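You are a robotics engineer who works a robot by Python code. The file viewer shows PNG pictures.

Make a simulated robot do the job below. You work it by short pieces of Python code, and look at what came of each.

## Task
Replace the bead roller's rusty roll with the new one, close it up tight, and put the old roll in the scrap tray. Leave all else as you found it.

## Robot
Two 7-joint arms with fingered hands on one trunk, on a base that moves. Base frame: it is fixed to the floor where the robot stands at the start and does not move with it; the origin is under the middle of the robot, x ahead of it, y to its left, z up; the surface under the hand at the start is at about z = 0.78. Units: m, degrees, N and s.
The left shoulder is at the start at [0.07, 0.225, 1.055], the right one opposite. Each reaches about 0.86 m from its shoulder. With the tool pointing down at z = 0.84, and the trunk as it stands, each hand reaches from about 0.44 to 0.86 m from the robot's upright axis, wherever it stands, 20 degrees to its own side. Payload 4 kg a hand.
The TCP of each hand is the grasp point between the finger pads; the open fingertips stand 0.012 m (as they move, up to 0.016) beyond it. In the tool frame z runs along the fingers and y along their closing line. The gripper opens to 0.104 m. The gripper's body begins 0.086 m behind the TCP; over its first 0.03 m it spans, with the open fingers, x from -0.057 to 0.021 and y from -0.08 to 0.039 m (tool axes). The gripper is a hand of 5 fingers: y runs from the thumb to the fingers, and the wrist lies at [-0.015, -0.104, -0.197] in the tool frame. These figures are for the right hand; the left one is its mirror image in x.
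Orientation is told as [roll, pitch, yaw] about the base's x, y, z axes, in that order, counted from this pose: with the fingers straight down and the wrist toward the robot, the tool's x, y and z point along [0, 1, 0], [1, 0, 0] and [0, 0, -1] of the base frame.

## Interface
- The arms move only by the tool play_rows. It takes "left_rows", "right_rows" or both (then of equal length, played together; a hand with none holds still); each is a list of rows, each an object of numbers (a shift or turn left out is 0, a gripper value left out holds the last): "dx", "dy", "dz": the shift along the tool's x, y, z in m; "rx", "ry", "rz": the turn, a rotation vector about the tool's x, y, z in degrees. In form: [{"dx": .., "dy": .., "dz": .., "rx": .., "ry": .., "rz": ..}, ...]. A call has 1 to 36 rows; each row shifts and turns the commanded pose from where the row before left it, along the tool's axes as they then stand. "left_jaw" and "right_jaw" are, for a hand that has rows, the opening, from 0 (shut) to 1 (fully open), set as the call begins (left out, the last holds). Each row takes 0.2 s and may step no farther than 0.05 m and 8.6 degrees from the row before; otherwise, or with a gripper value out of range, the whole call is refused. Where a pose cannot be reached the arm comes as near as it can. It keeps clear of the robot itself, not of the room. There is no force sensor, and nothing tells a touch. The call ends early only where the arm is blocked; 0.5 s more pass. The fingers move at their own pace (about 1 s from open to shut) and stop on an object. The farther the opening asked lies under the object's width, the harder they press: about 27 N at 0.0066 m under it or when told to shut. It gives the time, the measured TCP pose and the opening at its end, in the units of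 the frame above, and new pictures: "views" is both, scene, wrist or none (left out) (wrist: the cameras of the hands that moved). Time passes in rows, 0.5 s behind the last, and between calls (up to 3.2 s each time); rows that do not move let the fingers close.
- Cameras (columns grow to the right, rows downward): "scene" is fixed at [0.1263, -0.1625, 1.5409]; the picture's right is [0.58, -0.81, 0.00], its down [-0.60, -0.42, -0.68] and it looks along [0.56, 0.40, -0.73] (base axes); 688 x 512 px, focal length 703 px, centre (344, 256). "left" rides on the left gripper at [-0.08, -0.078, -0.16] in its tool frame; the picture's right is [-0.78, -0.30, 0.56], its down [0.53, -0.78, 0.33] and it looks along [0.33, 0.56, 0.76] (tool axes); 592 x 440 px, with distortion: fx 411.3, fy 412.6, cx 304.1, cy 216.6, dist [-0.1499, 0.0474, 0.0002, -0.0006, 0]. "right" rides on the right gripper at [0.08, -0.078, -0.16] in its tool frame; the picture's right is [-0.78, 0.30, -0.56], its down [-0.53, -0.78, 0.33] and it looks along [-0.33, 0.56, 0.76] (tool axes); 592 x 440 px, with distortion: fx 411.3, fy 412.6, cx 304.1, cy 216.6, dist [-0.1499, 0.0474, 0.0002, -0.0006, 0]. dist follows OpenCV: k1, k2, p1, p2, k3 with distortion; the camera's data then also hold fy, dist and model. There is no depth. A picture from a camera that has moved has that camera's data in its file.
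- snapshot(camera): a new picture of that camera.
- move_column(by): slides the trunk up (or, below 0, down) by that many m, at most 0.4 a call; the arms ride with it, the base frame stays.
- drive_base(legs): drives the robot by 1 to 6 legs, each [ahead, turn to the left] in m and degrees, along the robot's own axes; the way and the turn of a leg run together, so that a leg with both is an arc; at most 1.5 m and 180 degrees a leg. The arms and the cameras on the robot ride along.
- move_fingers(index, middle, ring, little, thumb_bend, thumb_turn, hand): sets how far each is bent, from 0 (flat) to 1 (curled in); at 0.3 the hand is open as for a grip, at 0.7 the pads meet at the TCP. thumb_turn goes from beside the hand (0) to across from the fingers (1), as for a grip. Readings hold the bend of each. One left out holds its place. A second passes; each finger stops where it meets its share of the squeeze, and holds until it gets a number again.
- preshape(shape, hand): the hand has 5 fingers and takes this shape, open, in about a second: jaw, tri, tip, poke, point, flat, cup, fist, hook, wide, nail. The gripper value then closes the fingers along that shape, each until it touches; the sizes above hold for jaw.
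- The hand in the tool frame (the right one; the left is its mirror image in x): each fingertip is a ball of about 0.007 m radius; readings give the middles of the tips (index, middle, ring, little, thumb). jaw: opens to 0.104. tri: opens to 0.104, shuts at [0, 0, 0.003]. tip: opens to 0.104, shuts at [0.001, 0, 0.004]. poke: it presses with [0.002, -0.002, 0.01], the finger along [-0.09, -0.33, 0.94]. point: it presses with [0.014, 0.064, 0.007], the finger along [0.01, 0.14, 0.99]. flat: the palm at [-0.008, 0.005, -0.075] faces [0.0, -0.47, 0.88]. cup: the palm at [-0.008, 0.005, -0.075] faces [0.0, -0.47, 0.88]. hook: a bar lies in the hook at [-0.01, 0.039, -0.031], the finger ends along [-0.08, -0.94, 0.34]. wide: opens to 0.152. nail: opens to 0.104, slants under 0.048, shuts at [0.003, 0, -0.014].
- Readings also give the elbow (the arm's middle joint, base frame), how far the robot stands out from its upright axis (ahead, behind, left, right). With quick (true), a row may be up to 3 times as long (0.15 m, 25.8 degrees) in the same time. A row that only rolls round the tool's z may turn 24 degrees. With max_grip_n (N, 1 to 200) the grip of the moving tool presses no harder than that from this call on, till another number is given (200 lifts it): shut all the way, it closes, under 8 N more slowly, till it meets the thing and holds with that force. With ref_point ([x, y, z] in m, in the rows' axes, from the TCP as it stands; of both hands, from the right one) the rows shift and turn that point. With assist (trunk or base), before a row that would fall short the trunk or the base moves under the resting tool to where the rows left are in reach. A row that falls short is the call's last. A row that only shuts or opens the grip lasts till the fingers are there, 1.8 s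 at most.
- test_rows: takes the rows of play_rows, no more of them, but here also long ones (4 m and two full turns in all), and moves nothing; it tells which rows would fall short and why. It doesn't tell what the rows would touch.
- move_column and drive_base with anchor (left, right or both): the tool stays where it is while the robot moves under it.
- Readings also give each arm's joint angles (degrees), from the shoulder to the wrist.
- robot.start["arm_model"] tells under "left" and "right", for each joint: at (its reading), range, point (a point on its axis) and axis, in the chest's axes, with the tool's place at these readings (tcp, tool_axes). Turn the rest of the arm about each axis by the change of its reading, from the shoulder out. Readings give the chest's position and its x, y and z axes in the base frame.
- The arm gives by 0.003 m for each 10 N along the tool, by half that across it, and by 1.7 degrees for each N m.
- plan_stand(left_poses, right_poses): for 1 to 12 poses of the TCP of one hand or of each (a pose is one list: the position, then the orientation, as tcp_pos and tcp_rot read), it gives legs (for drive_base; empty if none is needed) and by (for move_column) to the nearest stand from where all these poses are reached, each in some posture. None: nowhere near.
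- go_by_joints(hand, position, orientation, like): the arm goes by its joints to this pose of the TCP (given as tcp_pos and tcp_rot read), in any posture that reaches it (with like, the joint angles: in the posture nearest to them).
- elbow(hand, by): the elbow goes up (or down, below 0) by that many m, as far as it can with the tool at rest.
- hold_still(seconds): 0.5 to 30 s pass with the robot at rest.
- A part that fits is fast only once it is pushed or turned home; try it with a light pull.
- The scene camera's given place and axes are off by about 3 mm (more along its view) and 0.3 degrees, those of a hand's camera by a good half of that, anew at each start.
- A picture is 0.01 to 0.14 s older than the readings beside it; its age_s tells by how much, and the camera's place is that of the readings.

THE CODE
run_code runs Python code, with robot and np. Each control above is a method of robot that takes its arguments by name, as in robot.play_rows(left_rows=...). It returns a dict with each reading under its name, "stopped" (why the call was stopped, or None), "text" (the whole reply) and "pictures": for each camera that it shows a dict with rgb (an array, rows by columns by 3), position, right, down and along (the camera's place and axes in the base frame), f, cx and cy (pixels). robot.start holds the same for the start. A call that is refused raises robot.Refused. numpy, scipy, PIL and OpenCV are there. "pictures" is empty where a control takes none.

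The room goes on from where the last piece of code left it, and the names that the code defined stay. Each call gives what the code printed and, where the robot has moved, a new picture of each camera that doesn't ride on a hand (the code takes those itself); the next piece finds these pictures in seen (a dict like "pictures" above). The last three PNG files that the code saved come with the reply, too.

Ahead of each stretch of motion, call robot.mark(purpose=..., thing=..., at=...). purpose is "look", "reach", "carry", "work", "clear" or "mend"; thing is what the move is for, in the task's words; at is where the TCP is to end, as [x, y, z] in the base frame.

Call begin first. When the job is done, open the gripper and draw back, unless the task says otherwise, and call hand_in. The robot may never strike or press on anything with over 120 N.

Request:
begin()

```text
The code runs in /workdir/runs/start0.
time: 0.0
left_tcp_pos: [0.4599, 0.4231, 0.9722]
left_tcp_rot: [0.1, 0.1, 0.0]
left_opening: 0.1036
left_shape: jaw
left_bend: [0.3, 0.3, 0.3, 0.3, 0.3, 0.97]
left_fingertips: [[-0.0057, 0.0579, 0.003], [0.0109, 0.0591, 0.0041], [0.0273, 0.0601, 0.0], [0.0434, 0.0571, -0.0178], [-0.0004, -0.0586, 0.0017]]
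left_joint angles: [28.7, 70.6, 7.0, 115.9, 71.9, -96.7, 22.2]
left_elbow: [0.1398, 0.5372, 0.9682]
right_tcp_pos: [0.5994, -0.0615, 0.9782]
right_tcp_rot: [0.0, 0.0, 0.1]
right_opening: 0.1035
right_shape: jaw
right_bend: [0.3, 0.3, 0.3, 0.3, 0.3, 0.97]
right_fingertips: [[0.0063, 0.0587, 0.003], [-0.011, 0.0586, 0.0039], [-0.0283, 0.059, -0.0005], [-0.0427, 0.0567, -0.0197], [0.0004, -0.0592, 0.0022]]
right_joint angles: [89.8, 23.9, -68.3, 94.1, -123.3, 96.1, -118.2]
right_elbow: [0.3809, -0.3457, 1.0595]
trunk travel left (down, up): [-0.55, 0.39]
robot x, y, heading: [0.0015, 0.0032, -0.1]
stands out: [0.675, 0.27, 0.612, 0.415]
chest position: [0.0014, 0.0004, 1.0547]
chest axes: [[1.0, 0.0, -0.0002], [0.0, 1.0, -0.0002], [0.0002, 0.0002, 1.0]]
at 0 s; pictures: scene
```

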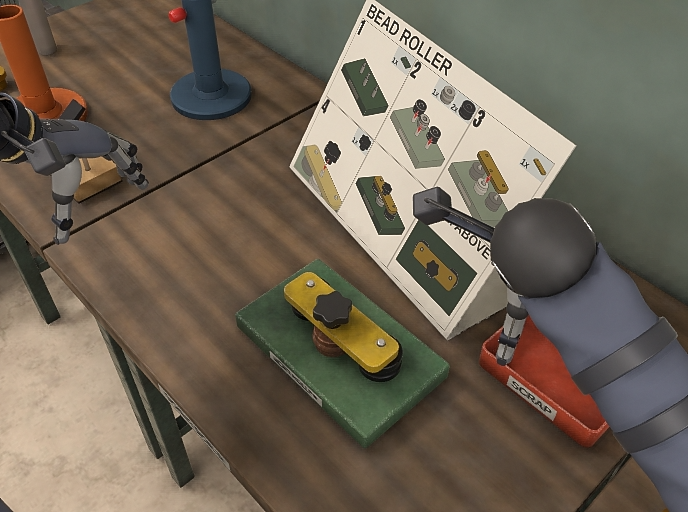

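```python
from PIL import Image
import cv2, json
print({k:v for k,v in robot.start.items() if k not in('pictures','text')})
P={}
for c in ['scene','left','right']:
    r=robot.snapshot(camera=c)
    print(r.keys())
    p=r['pictures'][c]; P[c]=p
    print({k:v for k,v in p.items() if k!='rgb'})
    im=Image.fromarray(p['rgb'])
    im.resize((im.width*2,im.height*2),Image.LANCZOS).save(c+'.png')
```

```text
{'stopped': None, 'time': 0.0, 'left_tcp_pos': [0.4599, 0.4231, 0.9722], 'left_tcp_rot': [0.1, 0.1, 0.0], 'left_opening': 0.1036, 'left_shape': 'jaw', 'left_bend': [0.3, 0.3, 0.3, 0.3, 0.3, 0.97], 'left_fingertips': [[-0.0057, 0.0579, 0.003], [0.0109, 0.0591, 0.0041], [0.0273, 0.0601, 0.0], [0.0434, 0.0571, -0.0178], [-0.0004, -0.0586, 0.0017]], 'left_joint angles': [28.7, 70.6, 7.0, 115.9, 71.9, -96.7, 22.2], 'left_elbow': [0.1398, 0.5372, 0.9682], 'right_tcp_pos': [0.5994, -0.0615, 0.9782], 'right_tcp_rot': [0.0, 0.0, 0.1], 'right_opening': 0.1035, 'right_shape': 'jaw', 'right_bend': [0.3, 0.3, 0.3, 0.3, 0.3, 0.97], 'right_fingertips': [[0.0063, 0.0587, 0.003], [-0.011, 0.0586, 0.0039], [-0.0283, 0.059, -0.0005], [-0.0427, 0.0567, -0.0197], [0.0004, -0.0592, 0.0022]], 'right_joint angles': [89.8, 23.9, -68.3, 94.1, -123.3, 96.1, -118.2], 'right_elbow': [0.3809, -0.3457, 1.0595], 'trunk travel left (down, up)': [-0.55, 0.39], 'robot x, y, heading': [0.0015, 0.0032, -0.1], 'stands out': [0.675, 0.27, 0.612, 0.415], 'chest position': [0.0014, 0.0004, 1.0547], 'chest axes': [[1.0, 0.0, -0.0002], [0.0, 1.0, -0.0002], [0.0002, 0.0002, 1.0]], 'arm_model': {'left': {'at': [28.66, 70.6, 7.05, 115.9, 71.89, -96.71, 22.22], 'range': [[-66.0, 170.0], [-23.0, 147.0], [-147.0, 147.0], [2.0, 144.0], [-164.0, 164.0], [-115.0, 115.0], [-172.0, 172.0]], 'point': [[0.0698, 0.1548, 0.0001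], [0.0698, 0.2248, 0.0001], [0.0856, 0.3182, -0.0287], [0.1387, 0.5369, -0.0845], [0.2146, 0.517, -0.0205], [0.3545, 0.4379, 0.1159], [0.3876, 0.4379, 0.072]], 'axis': [[0.0, -1.0, -0.0002], [0.8774, -0.0001, 0.4797], [-0.1593, -0.9433, 0.2913], [0.5567, -0.3295, -0.7626], [-0.6638, 0.3754, -0.6468], [-0.3017, -0.9258, -0.2277], [-0.602, -0.0002, 0.7985]], 'slides': [False, False, False, False, False, False, False], 'tcp': [0.459, 0.4229, -0.0813], 'tool_axes': [[-0.0003, 1.0, 0.0001], [1.0, 0.0003, 0.0003], [0.0003, 0.0001, -1.0]]}, 'right': {'at': [89.83, 23.86, -68.3, 94.1, -123.33, 96.13, -118.17], 'range': [[-66.0, 170.0], [-23.0, 147.0], [-147.0, 147.0], [2.0, 144.0], [-164.0, 164.0], [-115.0, 115.0], [-172.0, 172.0]], 'point': [[0.0698, -0.1552, 0.0001], [0.0698, -0.2252, 0.0], [0.1604, -0.2652, -0.0002], [0.3792, -0.3417, 0.0065], [0.4287, -0.2616, 0.0435], [0.4942, -0.0768, 0.1211], [0.5273, -0.0768, 0.0772]], 'axis': [[0.0, -1.0, -0.0002], [-0.0028, 0.0002, -1.0], [0.9145, -0.4046, -0.0027], [-0.1469, -0.3383, 0.9295], [0.3106, 0.8764, 0.368], [-0.704, 0.4723, -0.5305], [0.6019, 0.0001, -0.7986]], 'slides': [False, False, False, False, False, False, False], 'tcp': [0.5987, -0.0618, -0.0761], 'tool_axes': [[0.0001, 1.0, 0.0002], [1.0, -0.0001, 0.0001], [0.0001, 0.0002, -1.0]]}}}
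dict_keys(['stopped', 'text', 'taken', 'pictures'])
{'position': array([ 0.1263, -0.1625,  1.5409]), 'right': array([ 0.5794, -0.815 ,  0.    ]), 'down': array([-0.5956, -0.4235, -0.6826]), 'along': array([ 0.5563,  0.3955, -0.7308]), 'f': 703.4, 'cx': 344.0, 'cy': 256.0, 'age_s': 0.039}
dict_keys(['stopped', 'text', 'taken', 'pictures'])
{'position': array([0.3823, 0.3443, 1.1335]), 'right': array([-0.2963, -0.7763, -0.5564]), 'down': array([-0.776 ,  0.5352, -0.3336]), 'along': array([ 0.5569,  0.333 , -0.7609]), 'f': 411.3, 'cx': 304.1, 'cy': 216.6, 'fy': 412.6, 'dist': array([-0.1499,  0.0474,  0.0002, -0.0006,  0.    ]), 'model': 'radial', 'age_s': 0.027}
dict_keys(['stopped', 'text', 'taken', 'pictures'])
{'position': array([0.5206, 0.0175, 1.139 ]), 'right': array([ 0.2969, -0.7755,  0.5572]), 'down': array([-0.7766, -0.5357, -0.3316]), 'along': array([ 0.5556, -0.3342, -0.7613]), 'f': 411.3, 'cx': 304.1, 'cy': 216.6, 'fy': 412.6, 'dist': array([-0.1499,  0.0474,  0.0002, -0.0006,  0.    ]), 'model': 'radial', 'age_s': 0.038}
at 0 s; pictures: scene.png, left.png, right.png
```

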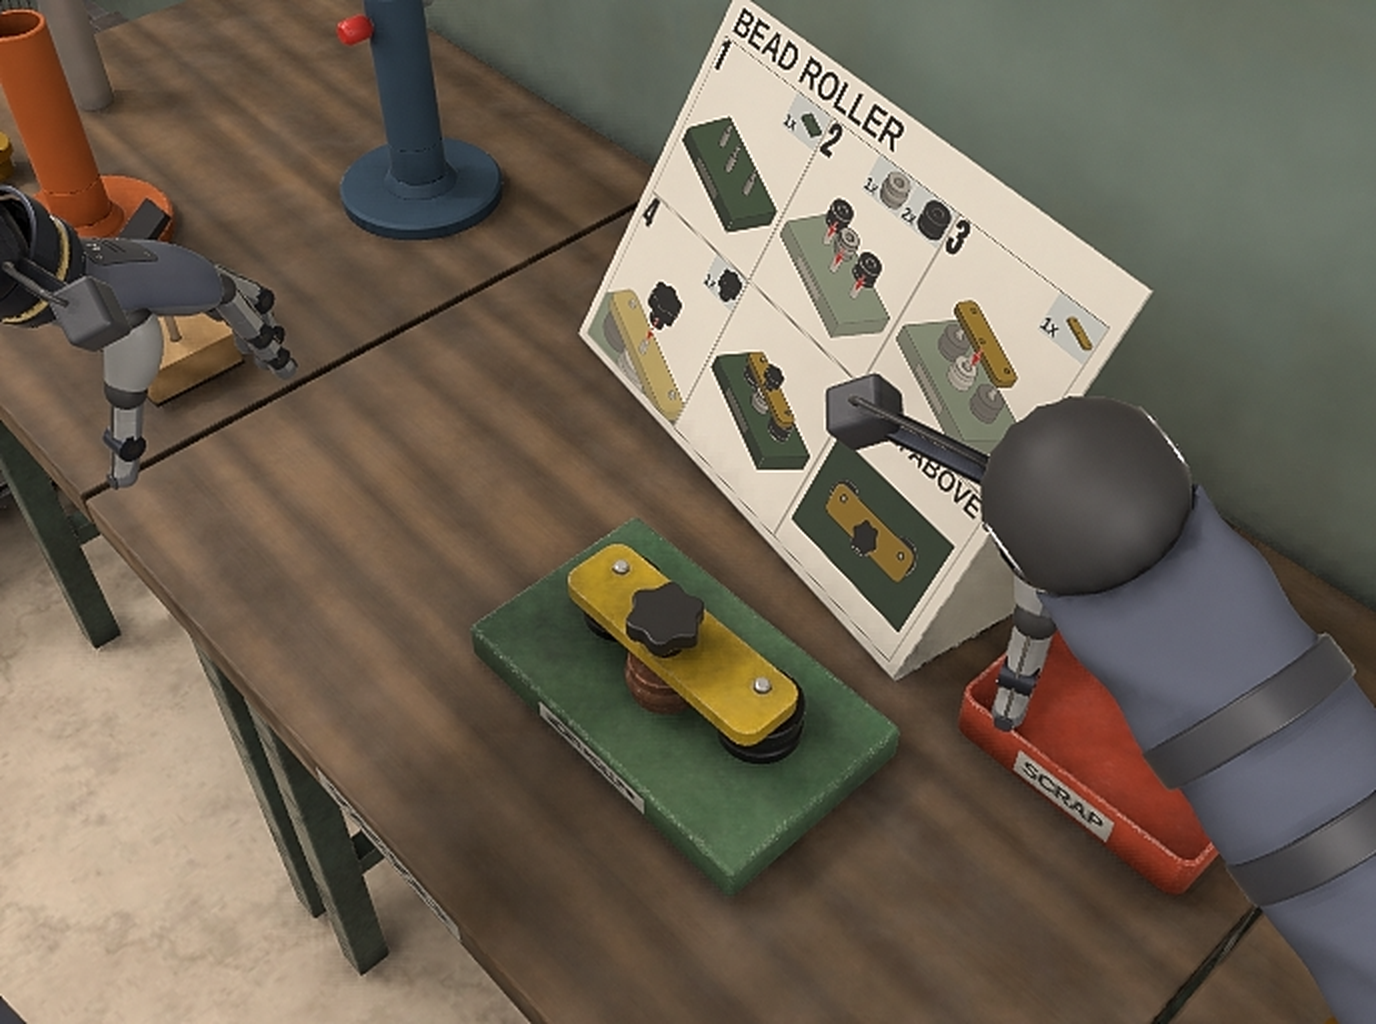

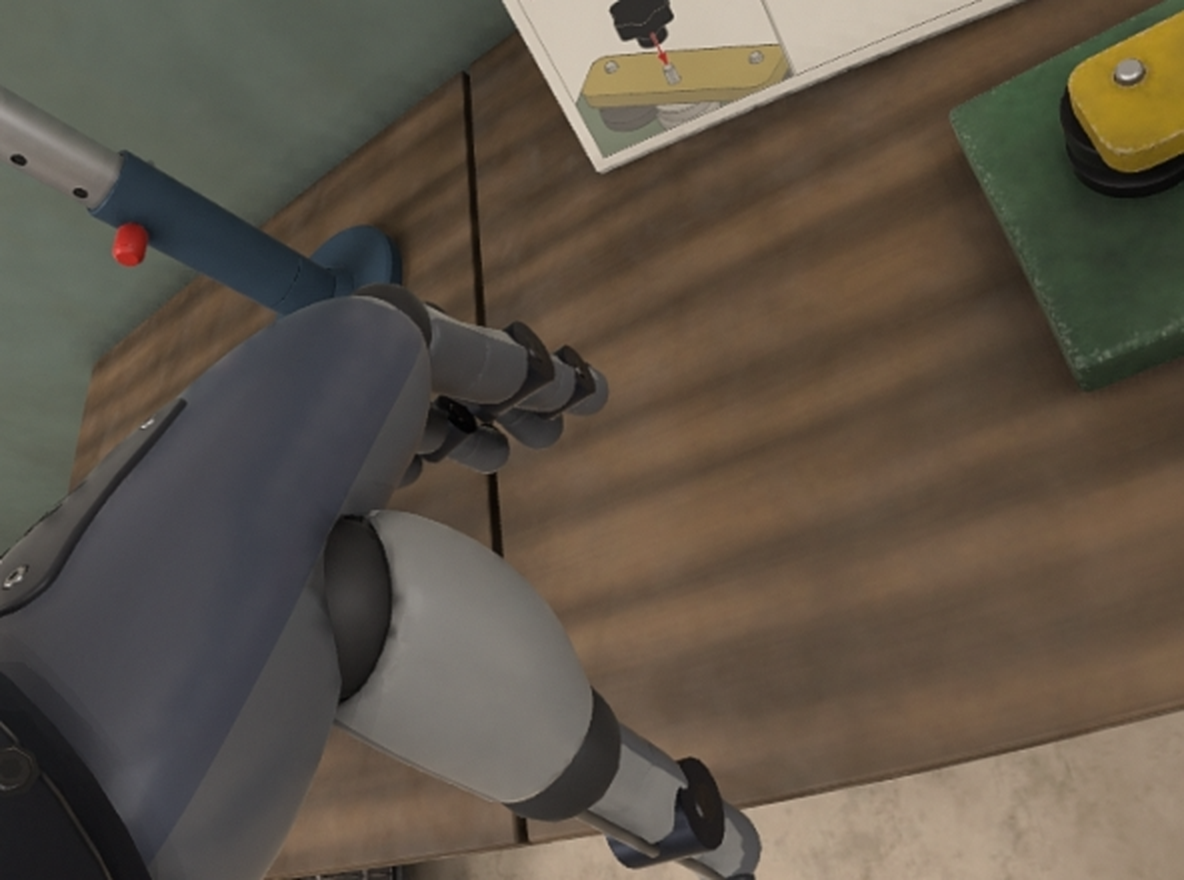

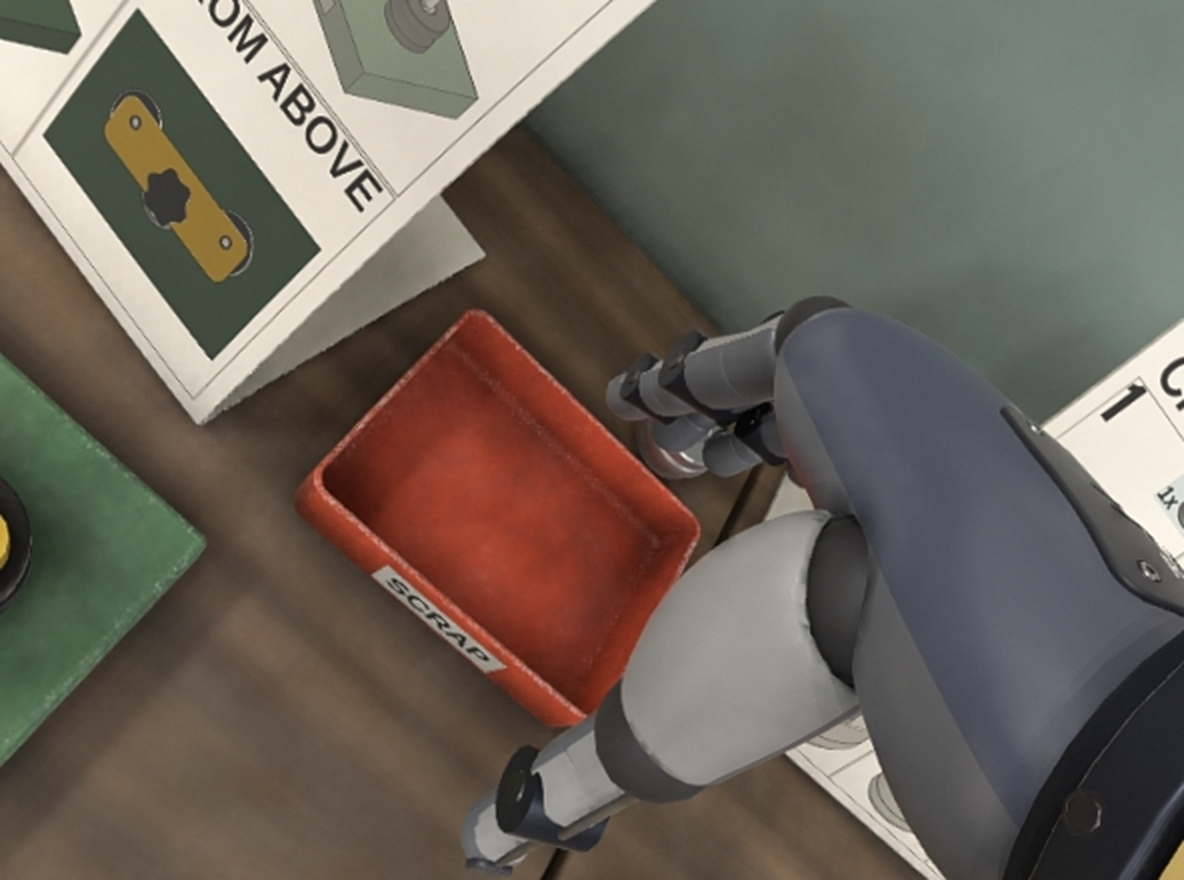

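```python
def crop(p,box,s,name):
    a=p['rgb'] if isinstance(p,dict) else p
    im=Image.fromarray(a).crop(box)
    im=im.resize((int(im.width*s),int(im.height*s)),Image.BICUBIC); im.save(name); return im
def ray(p,u,v):
    if 'dist' in p:
        K=np.array([[p['f'],0,p['cx']],[0,p['fy'],p['cy']],[0,0,1.]])
        x,y=cv2.undistortPointsIter(np.array([[[u,v]]],float),K,np.array(p['dist'],float),None,None,(3,100,1e-10))[0,0]
    else:
        x=(u-p['cx'])/p['f']; y=(v-p['cy'])/p['f']
    d=np.array(p['along'])+x*np.array(p['right'])+y*np.array(p['down'])
    return np.array(p['position']),d/np.linalg.norm(d)
def onz(p,u,v,z):
    o,d=ray(p,u,v); return o+d*(z-o[2])/d[2]
def proj(p,X):
    X=np.atleast_2d(X)-np.array(p['position'])
    z=X@np.array(p['along']); x=X@np.array(p['right'])/z; y=X@np.array(p['down'])/z
    if 'dist' in p:
        k1,k2,p1,p2,k3=p['dist']; r2=x*x+y*y; f=1+k1*r2+k2*r2**2+k3*r2**3
        x,y=x*f+2*p1*x*y+p2*(r2+2*x*x), y*f+p1*(r2+2*y*y)+2*p2*x*y
        return np.c_[p['cx']+p['f']*x,p['cy']+p['fy']*y]
    return np.c_[p['cx']+p['f']*x,p['cy']+p['f']*y]
def tri(*obs):
    A=np.zeros((3,3));b=np.zeros(3);R=[]
    for p,u,v in obs:
        o,d=ray(p,u,v);M=np.eye(3)-np.outer(d,d);A+=M;b+=M@o;R.append((o,M))
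    X=np.linalg.solve(A,b);return X,[float(np.linalg.norm(M@(X-o))) for o,M in R]
np.set_printoptions(precision=4,suppress=True)
crop(P['scene'],(225,245,465,455),6,'a.png')
crop(P['scene'],(280,0,590,345),4,'b.png')
crop(P['right'],(280,150,420,290),7,'c.png')
```

```text
at 0 s; pictures: a.png, b.png, c.png
```

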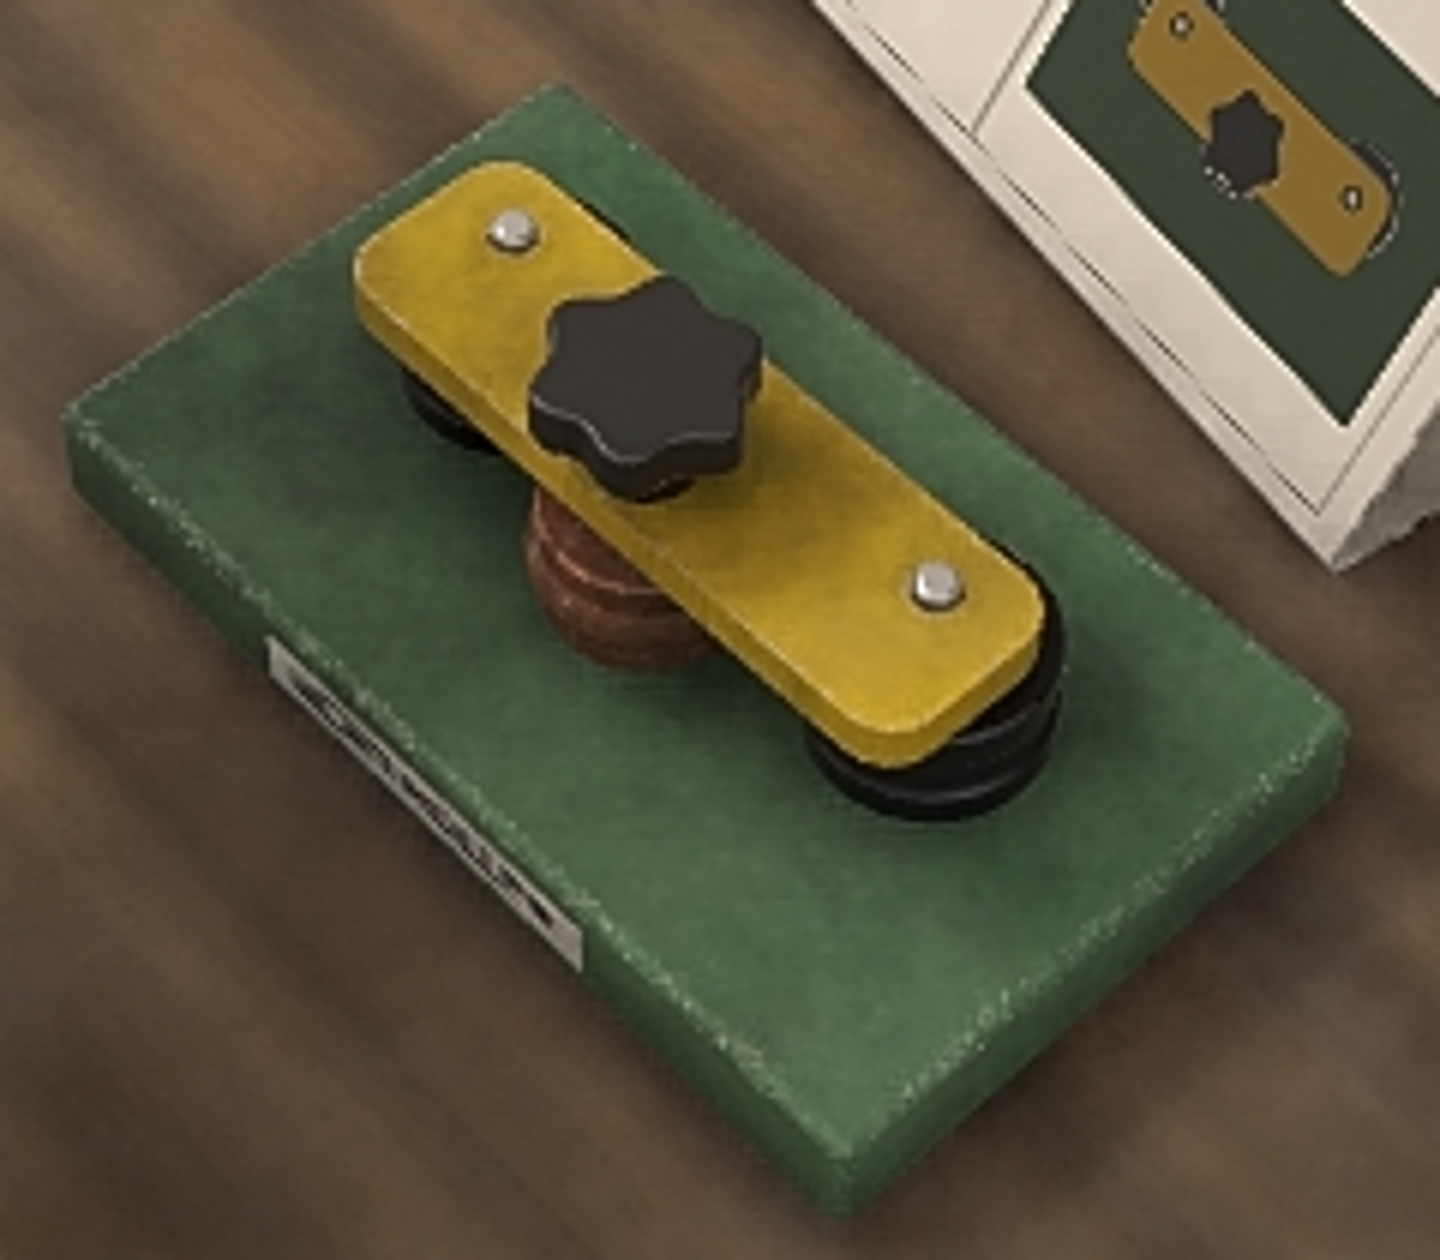

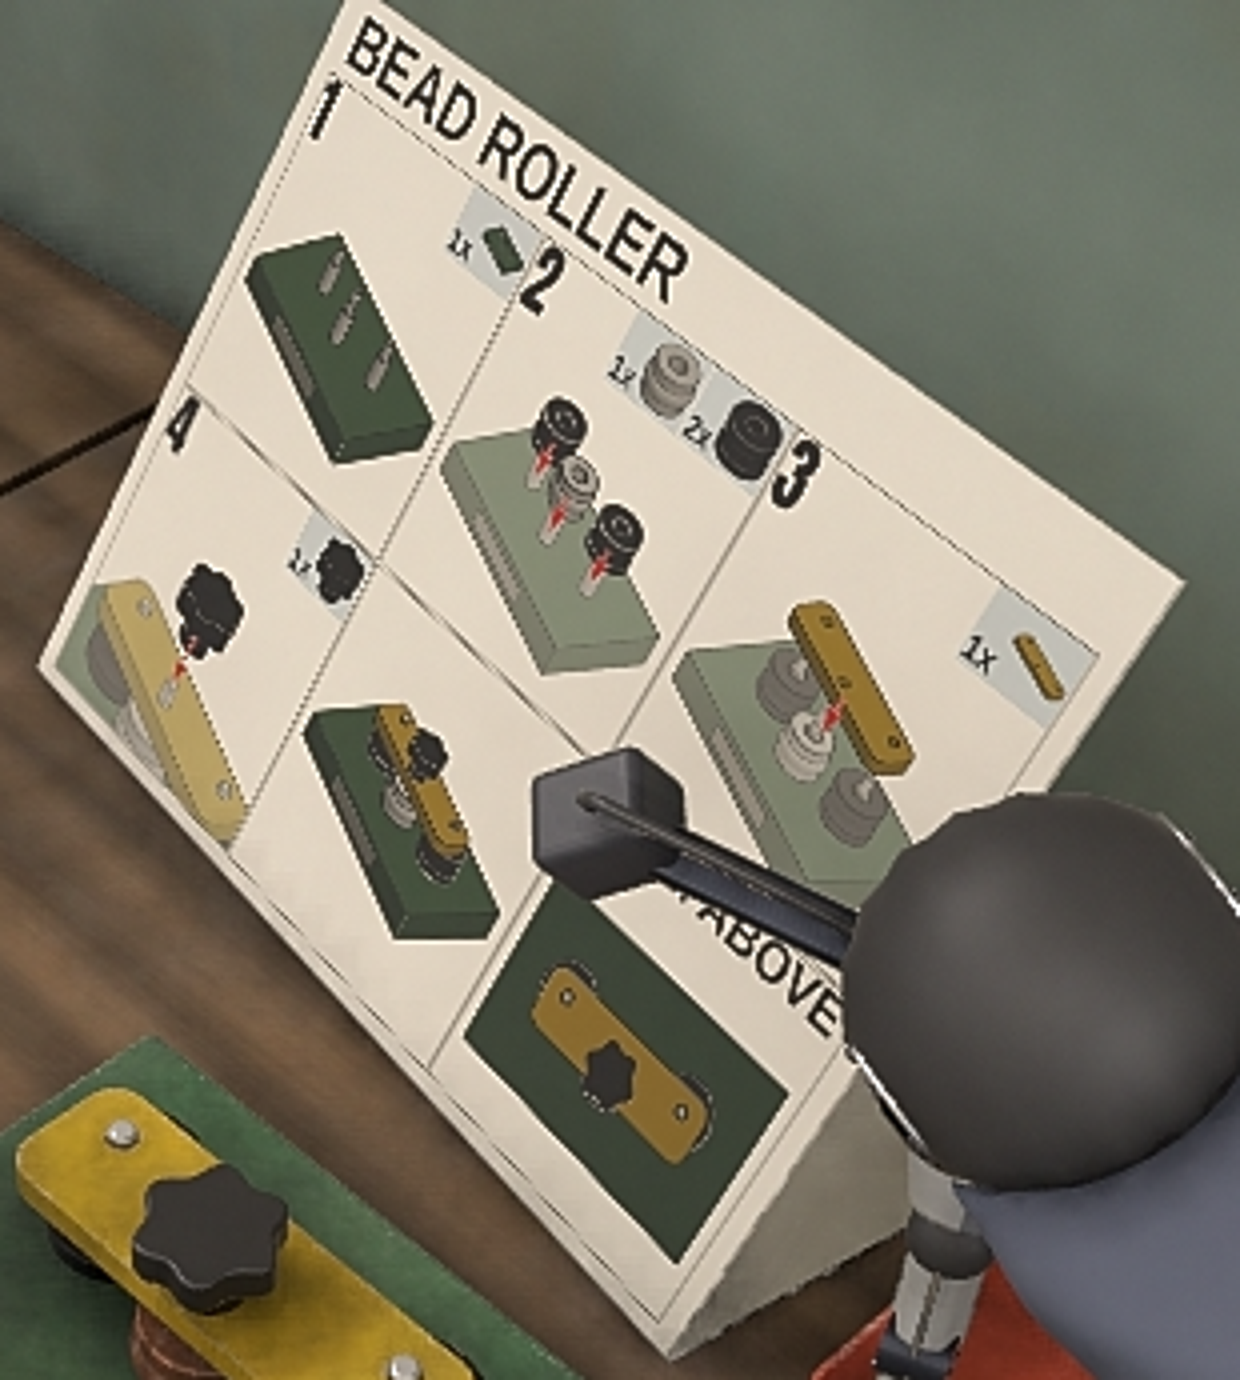

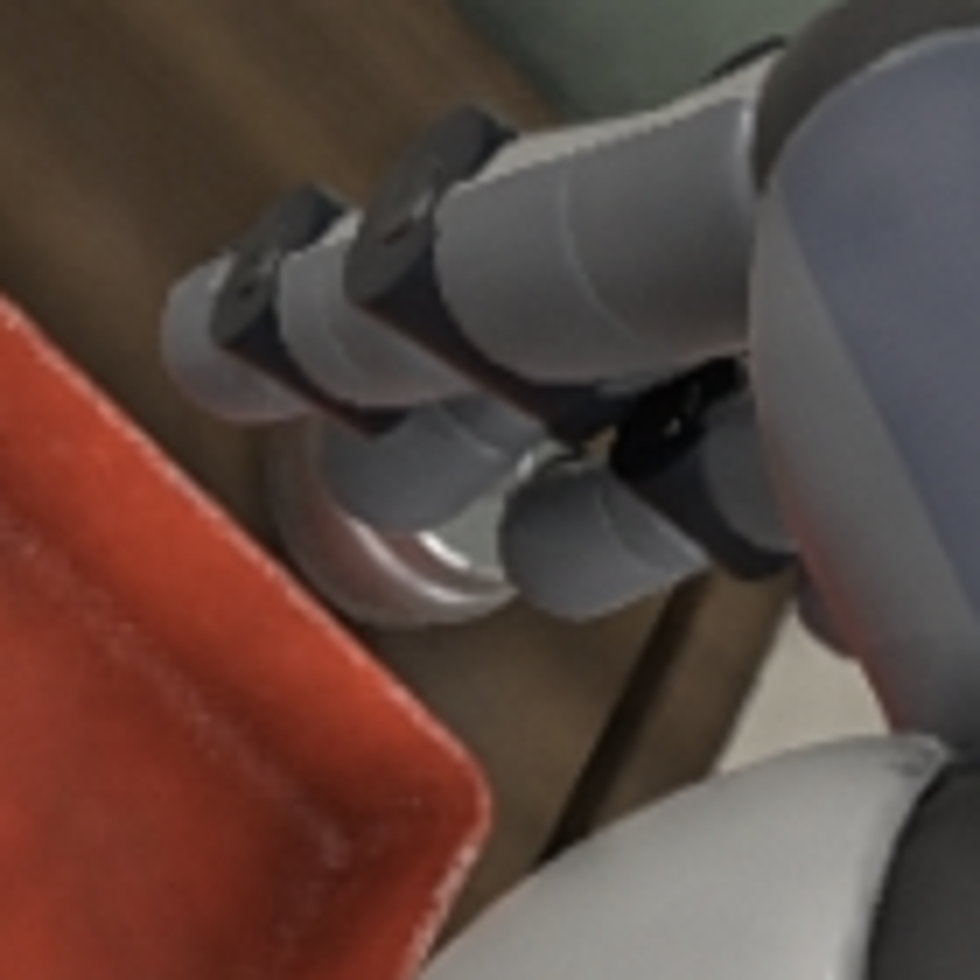

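```python
S,L,R=P['scene'],P['left'],P['right']
def a(u,v): return (225+u/6-0.5,245+v/6-0.5)
def h(u,v): return (u/2-0.5,v/2-0.5)
print('pinL',tri((S,*a(512,227)),(L,*h(1129,69))))
print('farleft',tri((S,*a(557,85)),(L,*h(950,110))))
print('nearleft',tri((S,*a(65,415)),(L,*h(1080,366))))
print('farright',tri((S,*a(1348,722)),(R,*h(205,542))))
print('sheet corner R',tri((S,280+670/4-.5,1358/4-.5),(R,*h(203,425))))
print('sheet corner L',tri((S,280+40/4-.5,665/4-.5),(L,*h(603,172))))
print('tray corner',tri((S,*h(965,690)),(R,*h(315,475))))
for z in (0.80,0.805):
  print([onz(S,*a(*q),z) for q in [(557,85),(65,415),(848,1160),(1348,722)]])
print('newroll',onz(R,*h(680,448),0.80),onz(R,*h(690,440),0.815))
print('tray',[onz(R,*h(*q),0.815) for q in [(315,475),(475,310),(700,525),(585,718)]])
print('wall',[onz(R,*h(*q),0.78) for q in [(525,120),(720,330)]])
print('table edge',[onz(S,*h(*q),0.78) for q in [(90,500),(535,1020)]])
print('seam',[onz(S,*h(*q),0.78) for q in [(90,495),(630,208),(1160,1020),(1258,912)]])
crop(L,(460,0,592,210),6,'a.png')
crop(R,(0,0,200,200),6,'b.png')
crop(L,(250,0,420,100),7,'c.png')
```

```text
pinL (array([0.5838, 0.2159, 0.859 ]), [0.0011880124830174396, 0.0011880124830172636])
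farleft (array([0.6573, 0.2604, 0.8124]), [0.0020042391592373886, 0.0020042391592372017])
nearleft (array([0.5159, 0.2896, 0.8103]), [0.001332772861861869, 0.0013327728618620024])
farright (array([0.6085, 0.0166, 0.8116]), [0.0030002838228178875, 0.003000283822817785])
sheet corner R (array([0.6555, 0.0434, 0.7923]), [0.003693585658241795, 0.003693585658241767])
sheet corner L (array([0.8071, 0.4318, 0.7944]), [0.001177075477125852, 0.0011770754771259296])
tray corner (array([ 0.6473, -0.0053,  0.8293]), [0.002785736882914101, 0.0027857368829140223])
[array([0.6638, 0.2666, 0.8   ]), array([0.5199, 0.2958, 0.8   ]), array([0.4695, 0.0504, 0.8   ]), array([0.6142, 0.0219, 0.8   ])]
[array([0.6602, 0.2637, 0.805 ]), array([0.5172, 0.2927, 0.805 ]), array([0.4672, 0.049 , 0.805 ]), array([0.6109, 0.0206, 0.805 ])]
newroll [ 0.7886 -0.1759  0.8   ] [ 0.7854 -0.1719  0.815 ]
tray [array([ 0.6554, -0.0084,  0.815 ]), array([ 0.7727, -0.0332,  0.815 ]), array([ 0.7419, -0.1934,  0.815 ]), array([ 0.6202, -0.1632,  0.815 ])]
wall [array([ 0.9508, -0.0055,  0.78  ]), array([ 0.9079, -0.1895,  0.78  ])]
table edge [array([0.4572, 0.6214, 0.78  ]), array([0.343 , 0.0962, 0.78  ])]
seam [array([0.4606, 0.6257, 0.78  ]), array([0.9895, 0.5184, 0.78  ]), array([ 0.5435, -0.1859,  0.78  ]), array([ 0.6381, -0.2072,  0.78  ])]
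at 0 s; pictures: a.png, b.png, c.png
```

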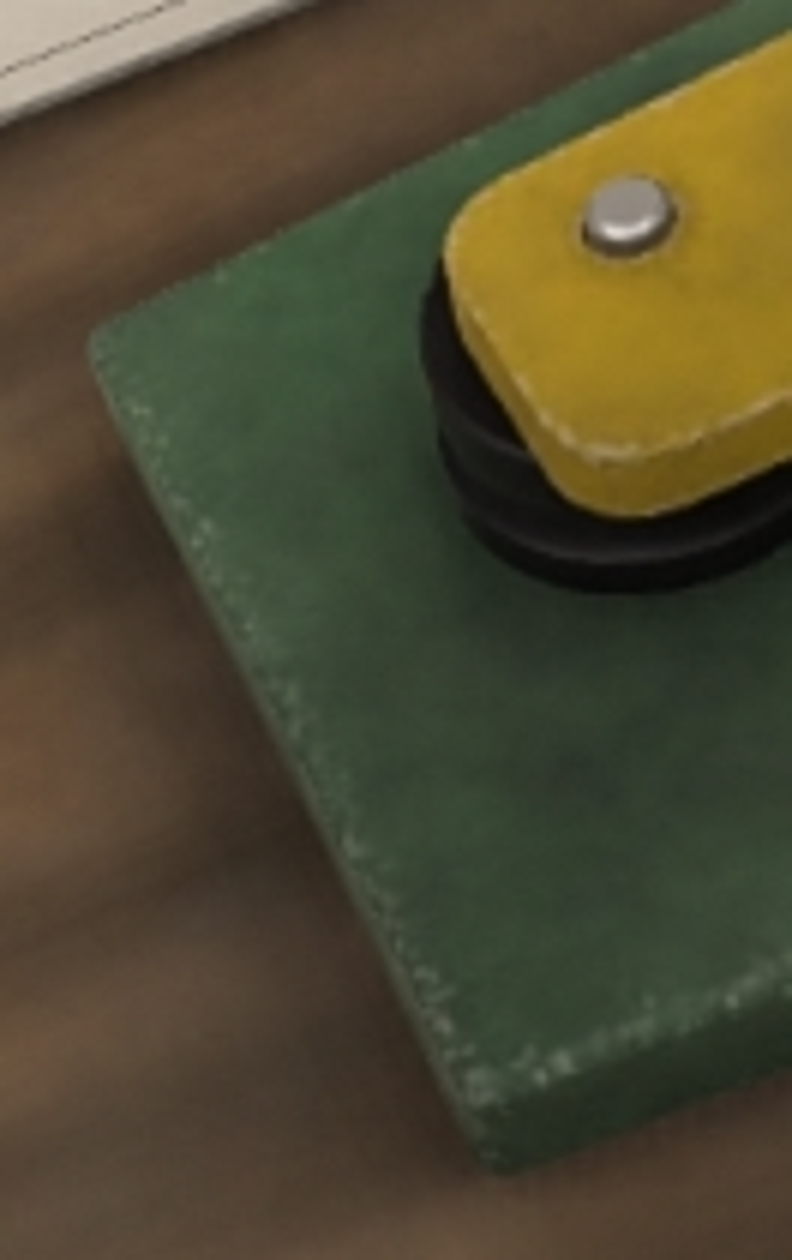

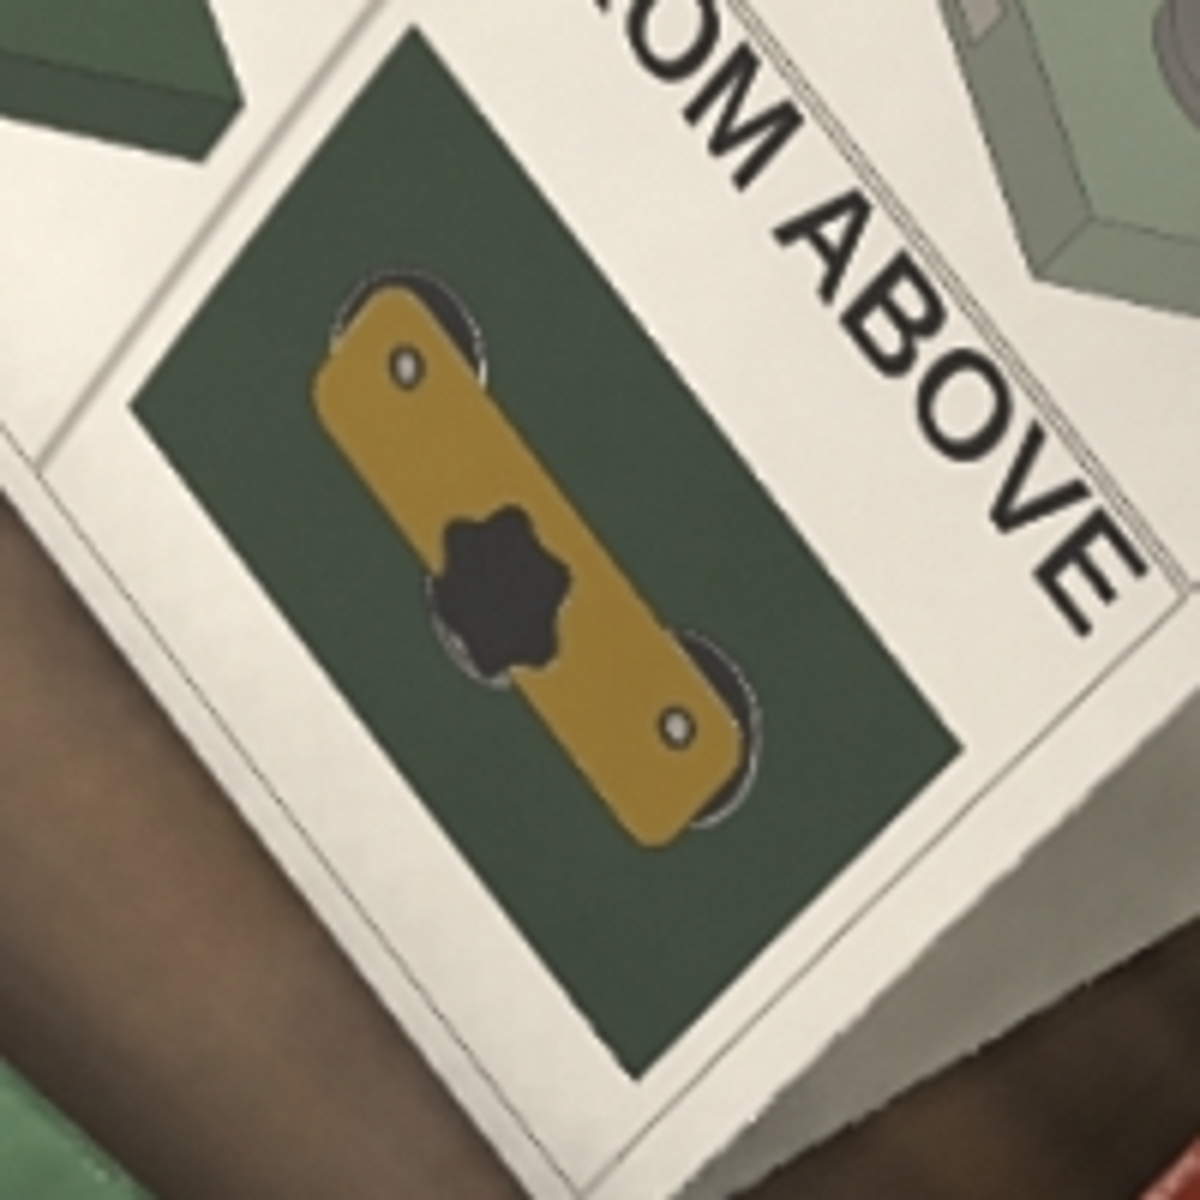

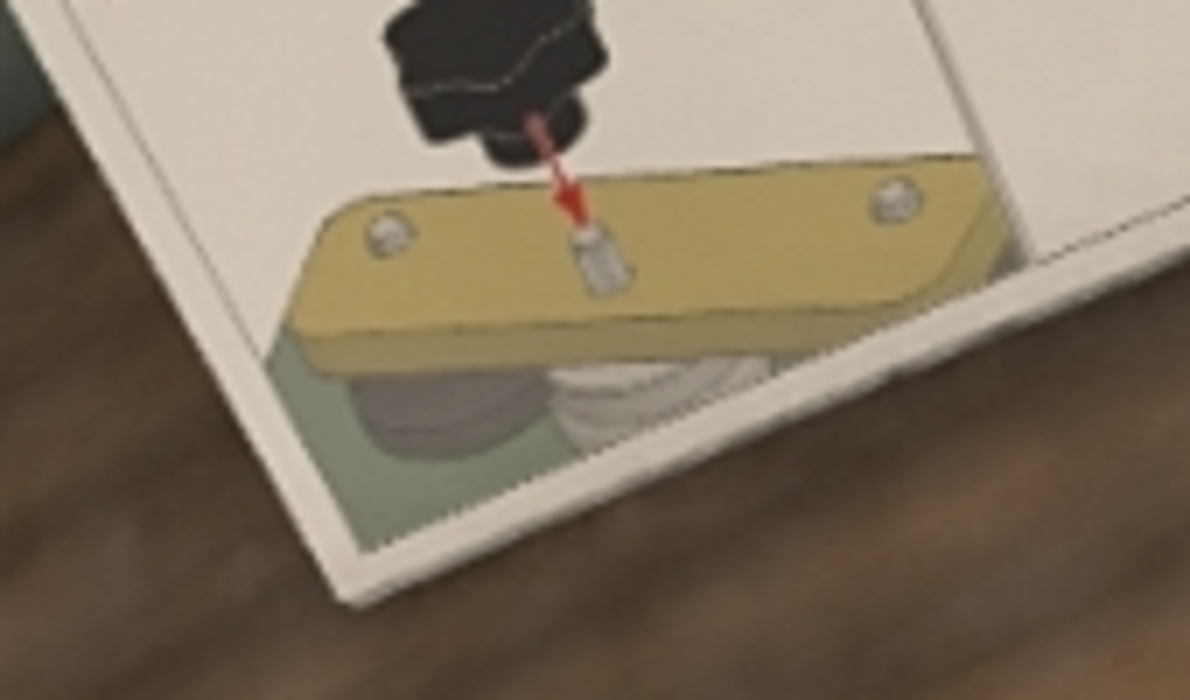

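```python
# undistort plan view on the sheet
def und(p,u,v):
    o,d=ray(p,u,v); z=d@p['along']; return [d@p['right']/z,d@p['down']/z]
cs=[(130,405),(412,23),(965,748),(637,1082)] # nearleft, farleft, farright, nearright
src=np.float32([und(R,u/6-.5,v/6-.5) for u,v in cs])
dst=np.float32([[-.075,.125],[.075,.125],[.075,-.125],[-.075,-.125]])
H=cv2.getPerspectiveTransform(src,dst)
xs=np.arange(-.13,.13,.0002); ys=np.arange(.08,-.08,-.0002)
GX,GY=np.meshgrid(xs,ys)
pts=np.stack([GY,-GX,np.ones_like(GX)],-1).reshape(-1,3)@np.linalg.inv(H).T
pts=pts/pts[:,2:]
W=R['position']+pts[:,:1]*R['right']+pts[:,1:2]*R['down']+R['along']
uv=proj(R,W).reshape(*GX.shape,2).astype(np.float32)
Image.fromarray(cv2.remap(R['rgb'],uv[...,0],uv[...,1],cv2.INTER_CUBIC)).save('a.png')
for n,q in dict(pinL=(406,366),pinR=(676,727),knob=(504,590)).items():
    v=H@np.r_[und(R,q[0]/6-.5,q[1]/6-.5),1]; print(n,v[:2]/v[2])
print([onz(S,*a(*q),0.811) for q in [(557,85),(65,415),(848,1160),(1348,722)]])
print('pins',onz(S,*a(512,227),.859),onz(S,*a(937,582),.859))
for z in(.87,.88,.885,.89,.90): print(z,onz(S,*a(646,368),z))
# sheet top corners
print(onz(S,576,145,0.98),onz(S,576,145,1.0),onz(S,576,145,1.05))
from scipy.spatial.transform import Rotation as Rot
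R0=np.array([[0,1,0],[1,0,0],[0,0,-1.]]).T
def Rm(rpy): return Rot.from_euler('xyz',rpy,degrees=True).as_matrix()@R0
def row(p0,R0_,p1,R1):
    d=R0_.T@(np.array(p1)-p0); r=Rot.from_matrix(R0_.T@R1).as_rotvec(degrees=True)
    return dict(dx=float(d[0]),dy=float(d[1]),dz=float(d[2]),rx=float(r[0]),ry=float(r[1]),rz=float(r[2]))
p0=np.array(robot.start['left_tcp_pos']);Ra=Rm(robot.start['left_tcp_rot'])
for sgn in(1,-1):
    rows=[row(p0,Ra,[.557,.165,.885],Rm([0,0,0]))]+[dict(rz=sgn*10.)]*22
    print(robot.test_rows(left_rows=rows)['text'])
```

```text
pinL [0.0088 0.0638]
pinR [ 0.0083 -0.0639]
knob [-0.0095 -0.0007]
[array([0.6558, 0.2603, 0.811 ]), array([0.5141, 0.289 , 0.811 ]), array([0.4645, 0.0473, 0.811 ]), array([0.6069, 0.0191, 0.811 ])]
pins [0.5824 0.2155 0.859 ] [0.5571 0.0902 0.859 ]
0.87 [0.5606 0.164  0.87  ]
0.88 [0.5541 0.1592 0.88  ]
0.885 [0.5509 0.1567 0.885 ]
0.89 [0.5476 0.1543 0.89  ]
0.9 [0.5412 0.1494 0.9   ]
[0.8837 0.0117 0.98  ] [0.8567 0.0055 1.    ] [ 0.7892 -0.01    1.05  ]
left hand would fall short: row 23 (row 23: joint 6, 7 at its end (1 is at the shoulder); short by 0.002 m and 7.0 degrees; another posture of the arm reaches the last pose; with assist the robot looks for a place from which the rows are in reach)
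left fingertips at the last pose, as now bent (base frame): [[0.516, 0.207, 0.884], [0.504, 0.194, 0.883], [0.493, 0.182, 0.887], [0.485, 0.169, 0.906], [0.602, 0.127, 0.885]]
left hand would fall short: row 16, 17, 18, 19, 20, 21, 22, 23 (row 16: joint 3, 7 at its end (1 is at the shoulder); short by 0.002 m and 7.0 degrees; another posture of the arm reaches the last pose; with assist the robot looks for a place from which the rows are in reach)
left fingertips at the last pose, as now bent (base frame): [[0.508, 0.132, 0.884], [0.518, 0.118, 0.883], [0.529, 0.105, 0.887], [0.54, 0.095, 0.906], [0.602, 0.203, 0.885]]
at 0 s; pictures: scene, a.png
```

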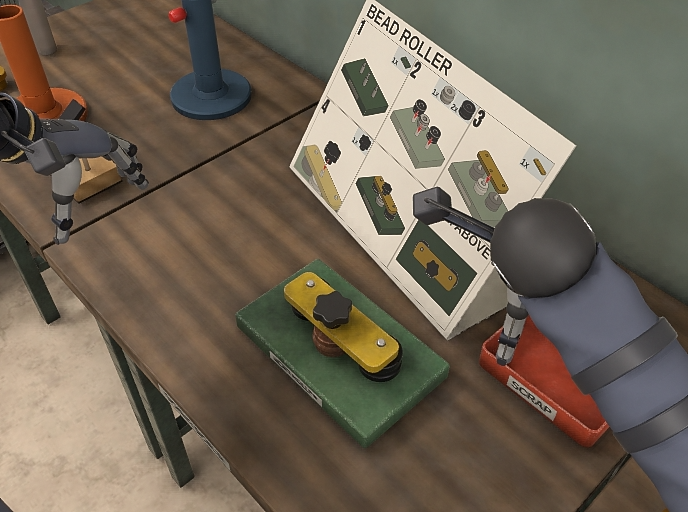

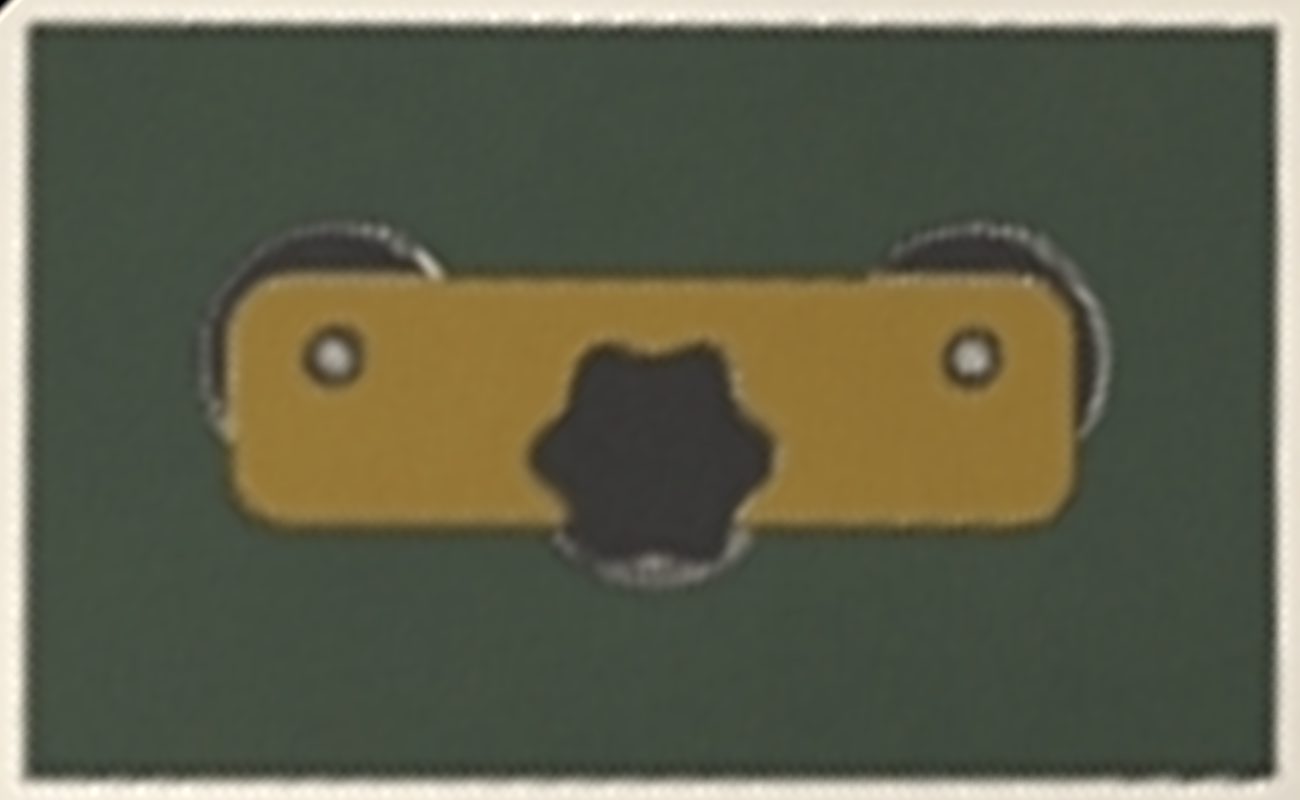

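```python
from scipy.spatial.transform import Slerp
for q in [(668,278),(757,333),(735,432),(622,462),(533,397),(560,303)]:
    X=onz(S,*a(*q),.885); d=X-np.array([.5509,.1567,.885]); print(X,np.hypot(*d[:2]),np.degrees(np.arctan2(d[1],d[0])))
cmd={s:[np.array(robot.start[s+'_tcp_pos']),Rm([0,0,0])] for s in('left','right')}
last=robot.start
def show(r,sides=('left','right')):
    print('t',r['time'],'stopped',r['stopped'])
    for s in sides:
        print(s,r[s+'_tcp_pos'],r[s+'_tcp_rot'],'open',r[s+'_opening'],'cmd',cmd[s][0],Rot.from_matrix(cmd[s][1]@R0.T).as_euler('xyz',degrees=True).round(1))
        print('  tips',r[s+'_fingertips'],'bend',r[s+'_bend']);print('  q',r[s+'_joint angles'],'elbow',r[s+'_elbow'])
def yawof(s): return Rot.from_matrix(cmd[s][1]@R0.T).as_euler('xyz',degrees=True)
rpy={'left':np.zeros(3),'right':np.zeros(3)}
def path(s,wps,v=0.035,w=8.0,n=None,smooth=True):
    """wps: list of (pos,rpy); returns list of poses along a rounded path with eased speed"""
    pts=np.array([np.r_[cmd[s][0],rpy[s]]]+[np.r_[p,(o if np.ndim(o) else [0,0,o])] for p,o in wps],float)
    if smooth and len(pts)>2:
        for _ in range(3):
            q=[pts[0]]
            for i in range(1,len(pts)-1):
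                for j in(i-1,i+1):
                    d=pts[j]-pts[i]; l=np.linalg.norm(d[:3])
                    q.append(pts[i]+d*min(.25,.03/max(l,1e-6)))
            q.append(pts[-1]); pts=np.array(q)
    d=np.diff(pts,axis=0); c=np.maximum(np.linalg.norm(d[:,:3],axis=1)/v,np.linalg.norm(d[:,3:],axis=1)/w)+1e-9
    T=np.r_[0,np.cumsum(c)]
    if n is None: n=int(np.ceil(T[-1]))+(2 if T[-1]>2 else 0)
    n=max(n,1)
    sp=np.ones(n)
    if n>=4: sp[0]=sp[-1]=.4; sp[1]=sp[-2]=.8
    t=np.cumsum(sp)/sp.sum()*T[-1]
    return [np.array([np.interp(x,T,pts[:,k]) for k in range(6)]) for x in t]
def torows(s,poses):
    p,Ra=cmd[s]; rows=[]
    for q in poses:
        Rb=Rm(q[3:]); rr=row(p,Ra,q[:3],Rb); rows.append({k:(x if abs(x)>1e-9 else 0.) for k,x in rr.items()}); p,Ra=q[:3],Rb
    return rows
def play(left=None,right=None,test=False,**kw):
    global last
    n=max(len(left or []),len(right or [])); PP={}
    for s,ps in(('left',left),('right',right)):
        if ps: PP[s]=list(ps)+[ps[-1]]*(n-len(ps)); kw[s+'_rows']=torows(s,PP[s])
    if test:
        r=robot.test_rows(**{k:v for k,v in kw.items() if k.endswith('_rows')}); print(n,r['text']); return r
    r=robot.play_rows(**kw); last=r
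    for s in PP: cmd[s]=[PP[s][-1][:3].copy(),Rm(PP[s][-1][3:])]; rpy[s]=PP[s][-1][3:].copy()
    show(r,list(PP))
    if r['stopped'] or 'short' in r['text']: print(r['text'])
    return r
def snap(c): return robot.snapshot(camera=c)['pictures'][c]
def save(p,name,s=2):
    im=Image.fromarray(p['rgb']); im.resize((im.width*s,im.height*s),Image.BICUBIC).save(name)
robot.mark(purpose='reach',thing='knob of the bead roller',at=[.552,.157,.878])
r=robot.preshape(shape='tri',hand='left'); show(r,['left'])
r=play(left=path('left',[([.535,.20,.95],-70)]),views='wrist')
L1=r['pictures']['left']; save(L1,'a.png')
```

```text
[0.5724 0.1669 0.885 ] 0.02383123884698814 25.337016143821476
[0.5711 0.1439 0.885 ] 0.023926431692589442 -32.465656907746286
[0.548  0.1329 0.885 ] 0.02396263453908861 -97.07085674788877
[0.5291 0.1466 0.885 ] 0.024033640032921525 -155.27403842302795
[0.5319 0.1706 0.885 ] 0.023542013046843415 143.71373147954105
[0.5544 0.1808 0.885 ] 0.024378404164702223 81.67591166188538
t 0.9 stopped None
left [0.4599, 0.4231, 0.9723] [0.1, 0.1, 0.0] open 0.1021 cmd [0.4599 0.4231 0.9722] [0. 0. 0.]
  tips [[-0.0078, 0.0577, 0.0034], [0.0089, 0.0591, 0.0041], [0.0241, -0.008, -0.0507], [0.036, -0.0089, -0.0551], [-0.0004, -0.0586, 0.0017]] bend [0.31, 0.3, 0.92, 0.92, 0.3, 0.97]
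  q [28.6, 70.6, 7.1, 115.9, 71.9, -96.7, 22.2] elbow [0.1398, 0.5372, 0.9682]
t 3.5 stopped None
left [0.534, 0.2, 0.9493] [-0.2, 0.2, -69.8] open 0.1021 cmd [0.535 0.2   0.95 ] [  0.   0. -70.]
  tips [[-0.0078, 0.0577, 0.0034], [0.0089, 0.0591, 0.0041], [0.0252, -0.0069, -0.0544], [0.0362, -0.0083, -0.063], [0.0001, -0.0594, 0.002]] bend [0.31, 0.3, 0.95, 0.96, 0.3, 0.97]
  q [61.0, 37.7, -26.6, 95.9, 85.0, -101.1, -25.3] elbow [0.3102, 0.4167, 0.9415]
at 4 s; pictures: scene, a.png
```

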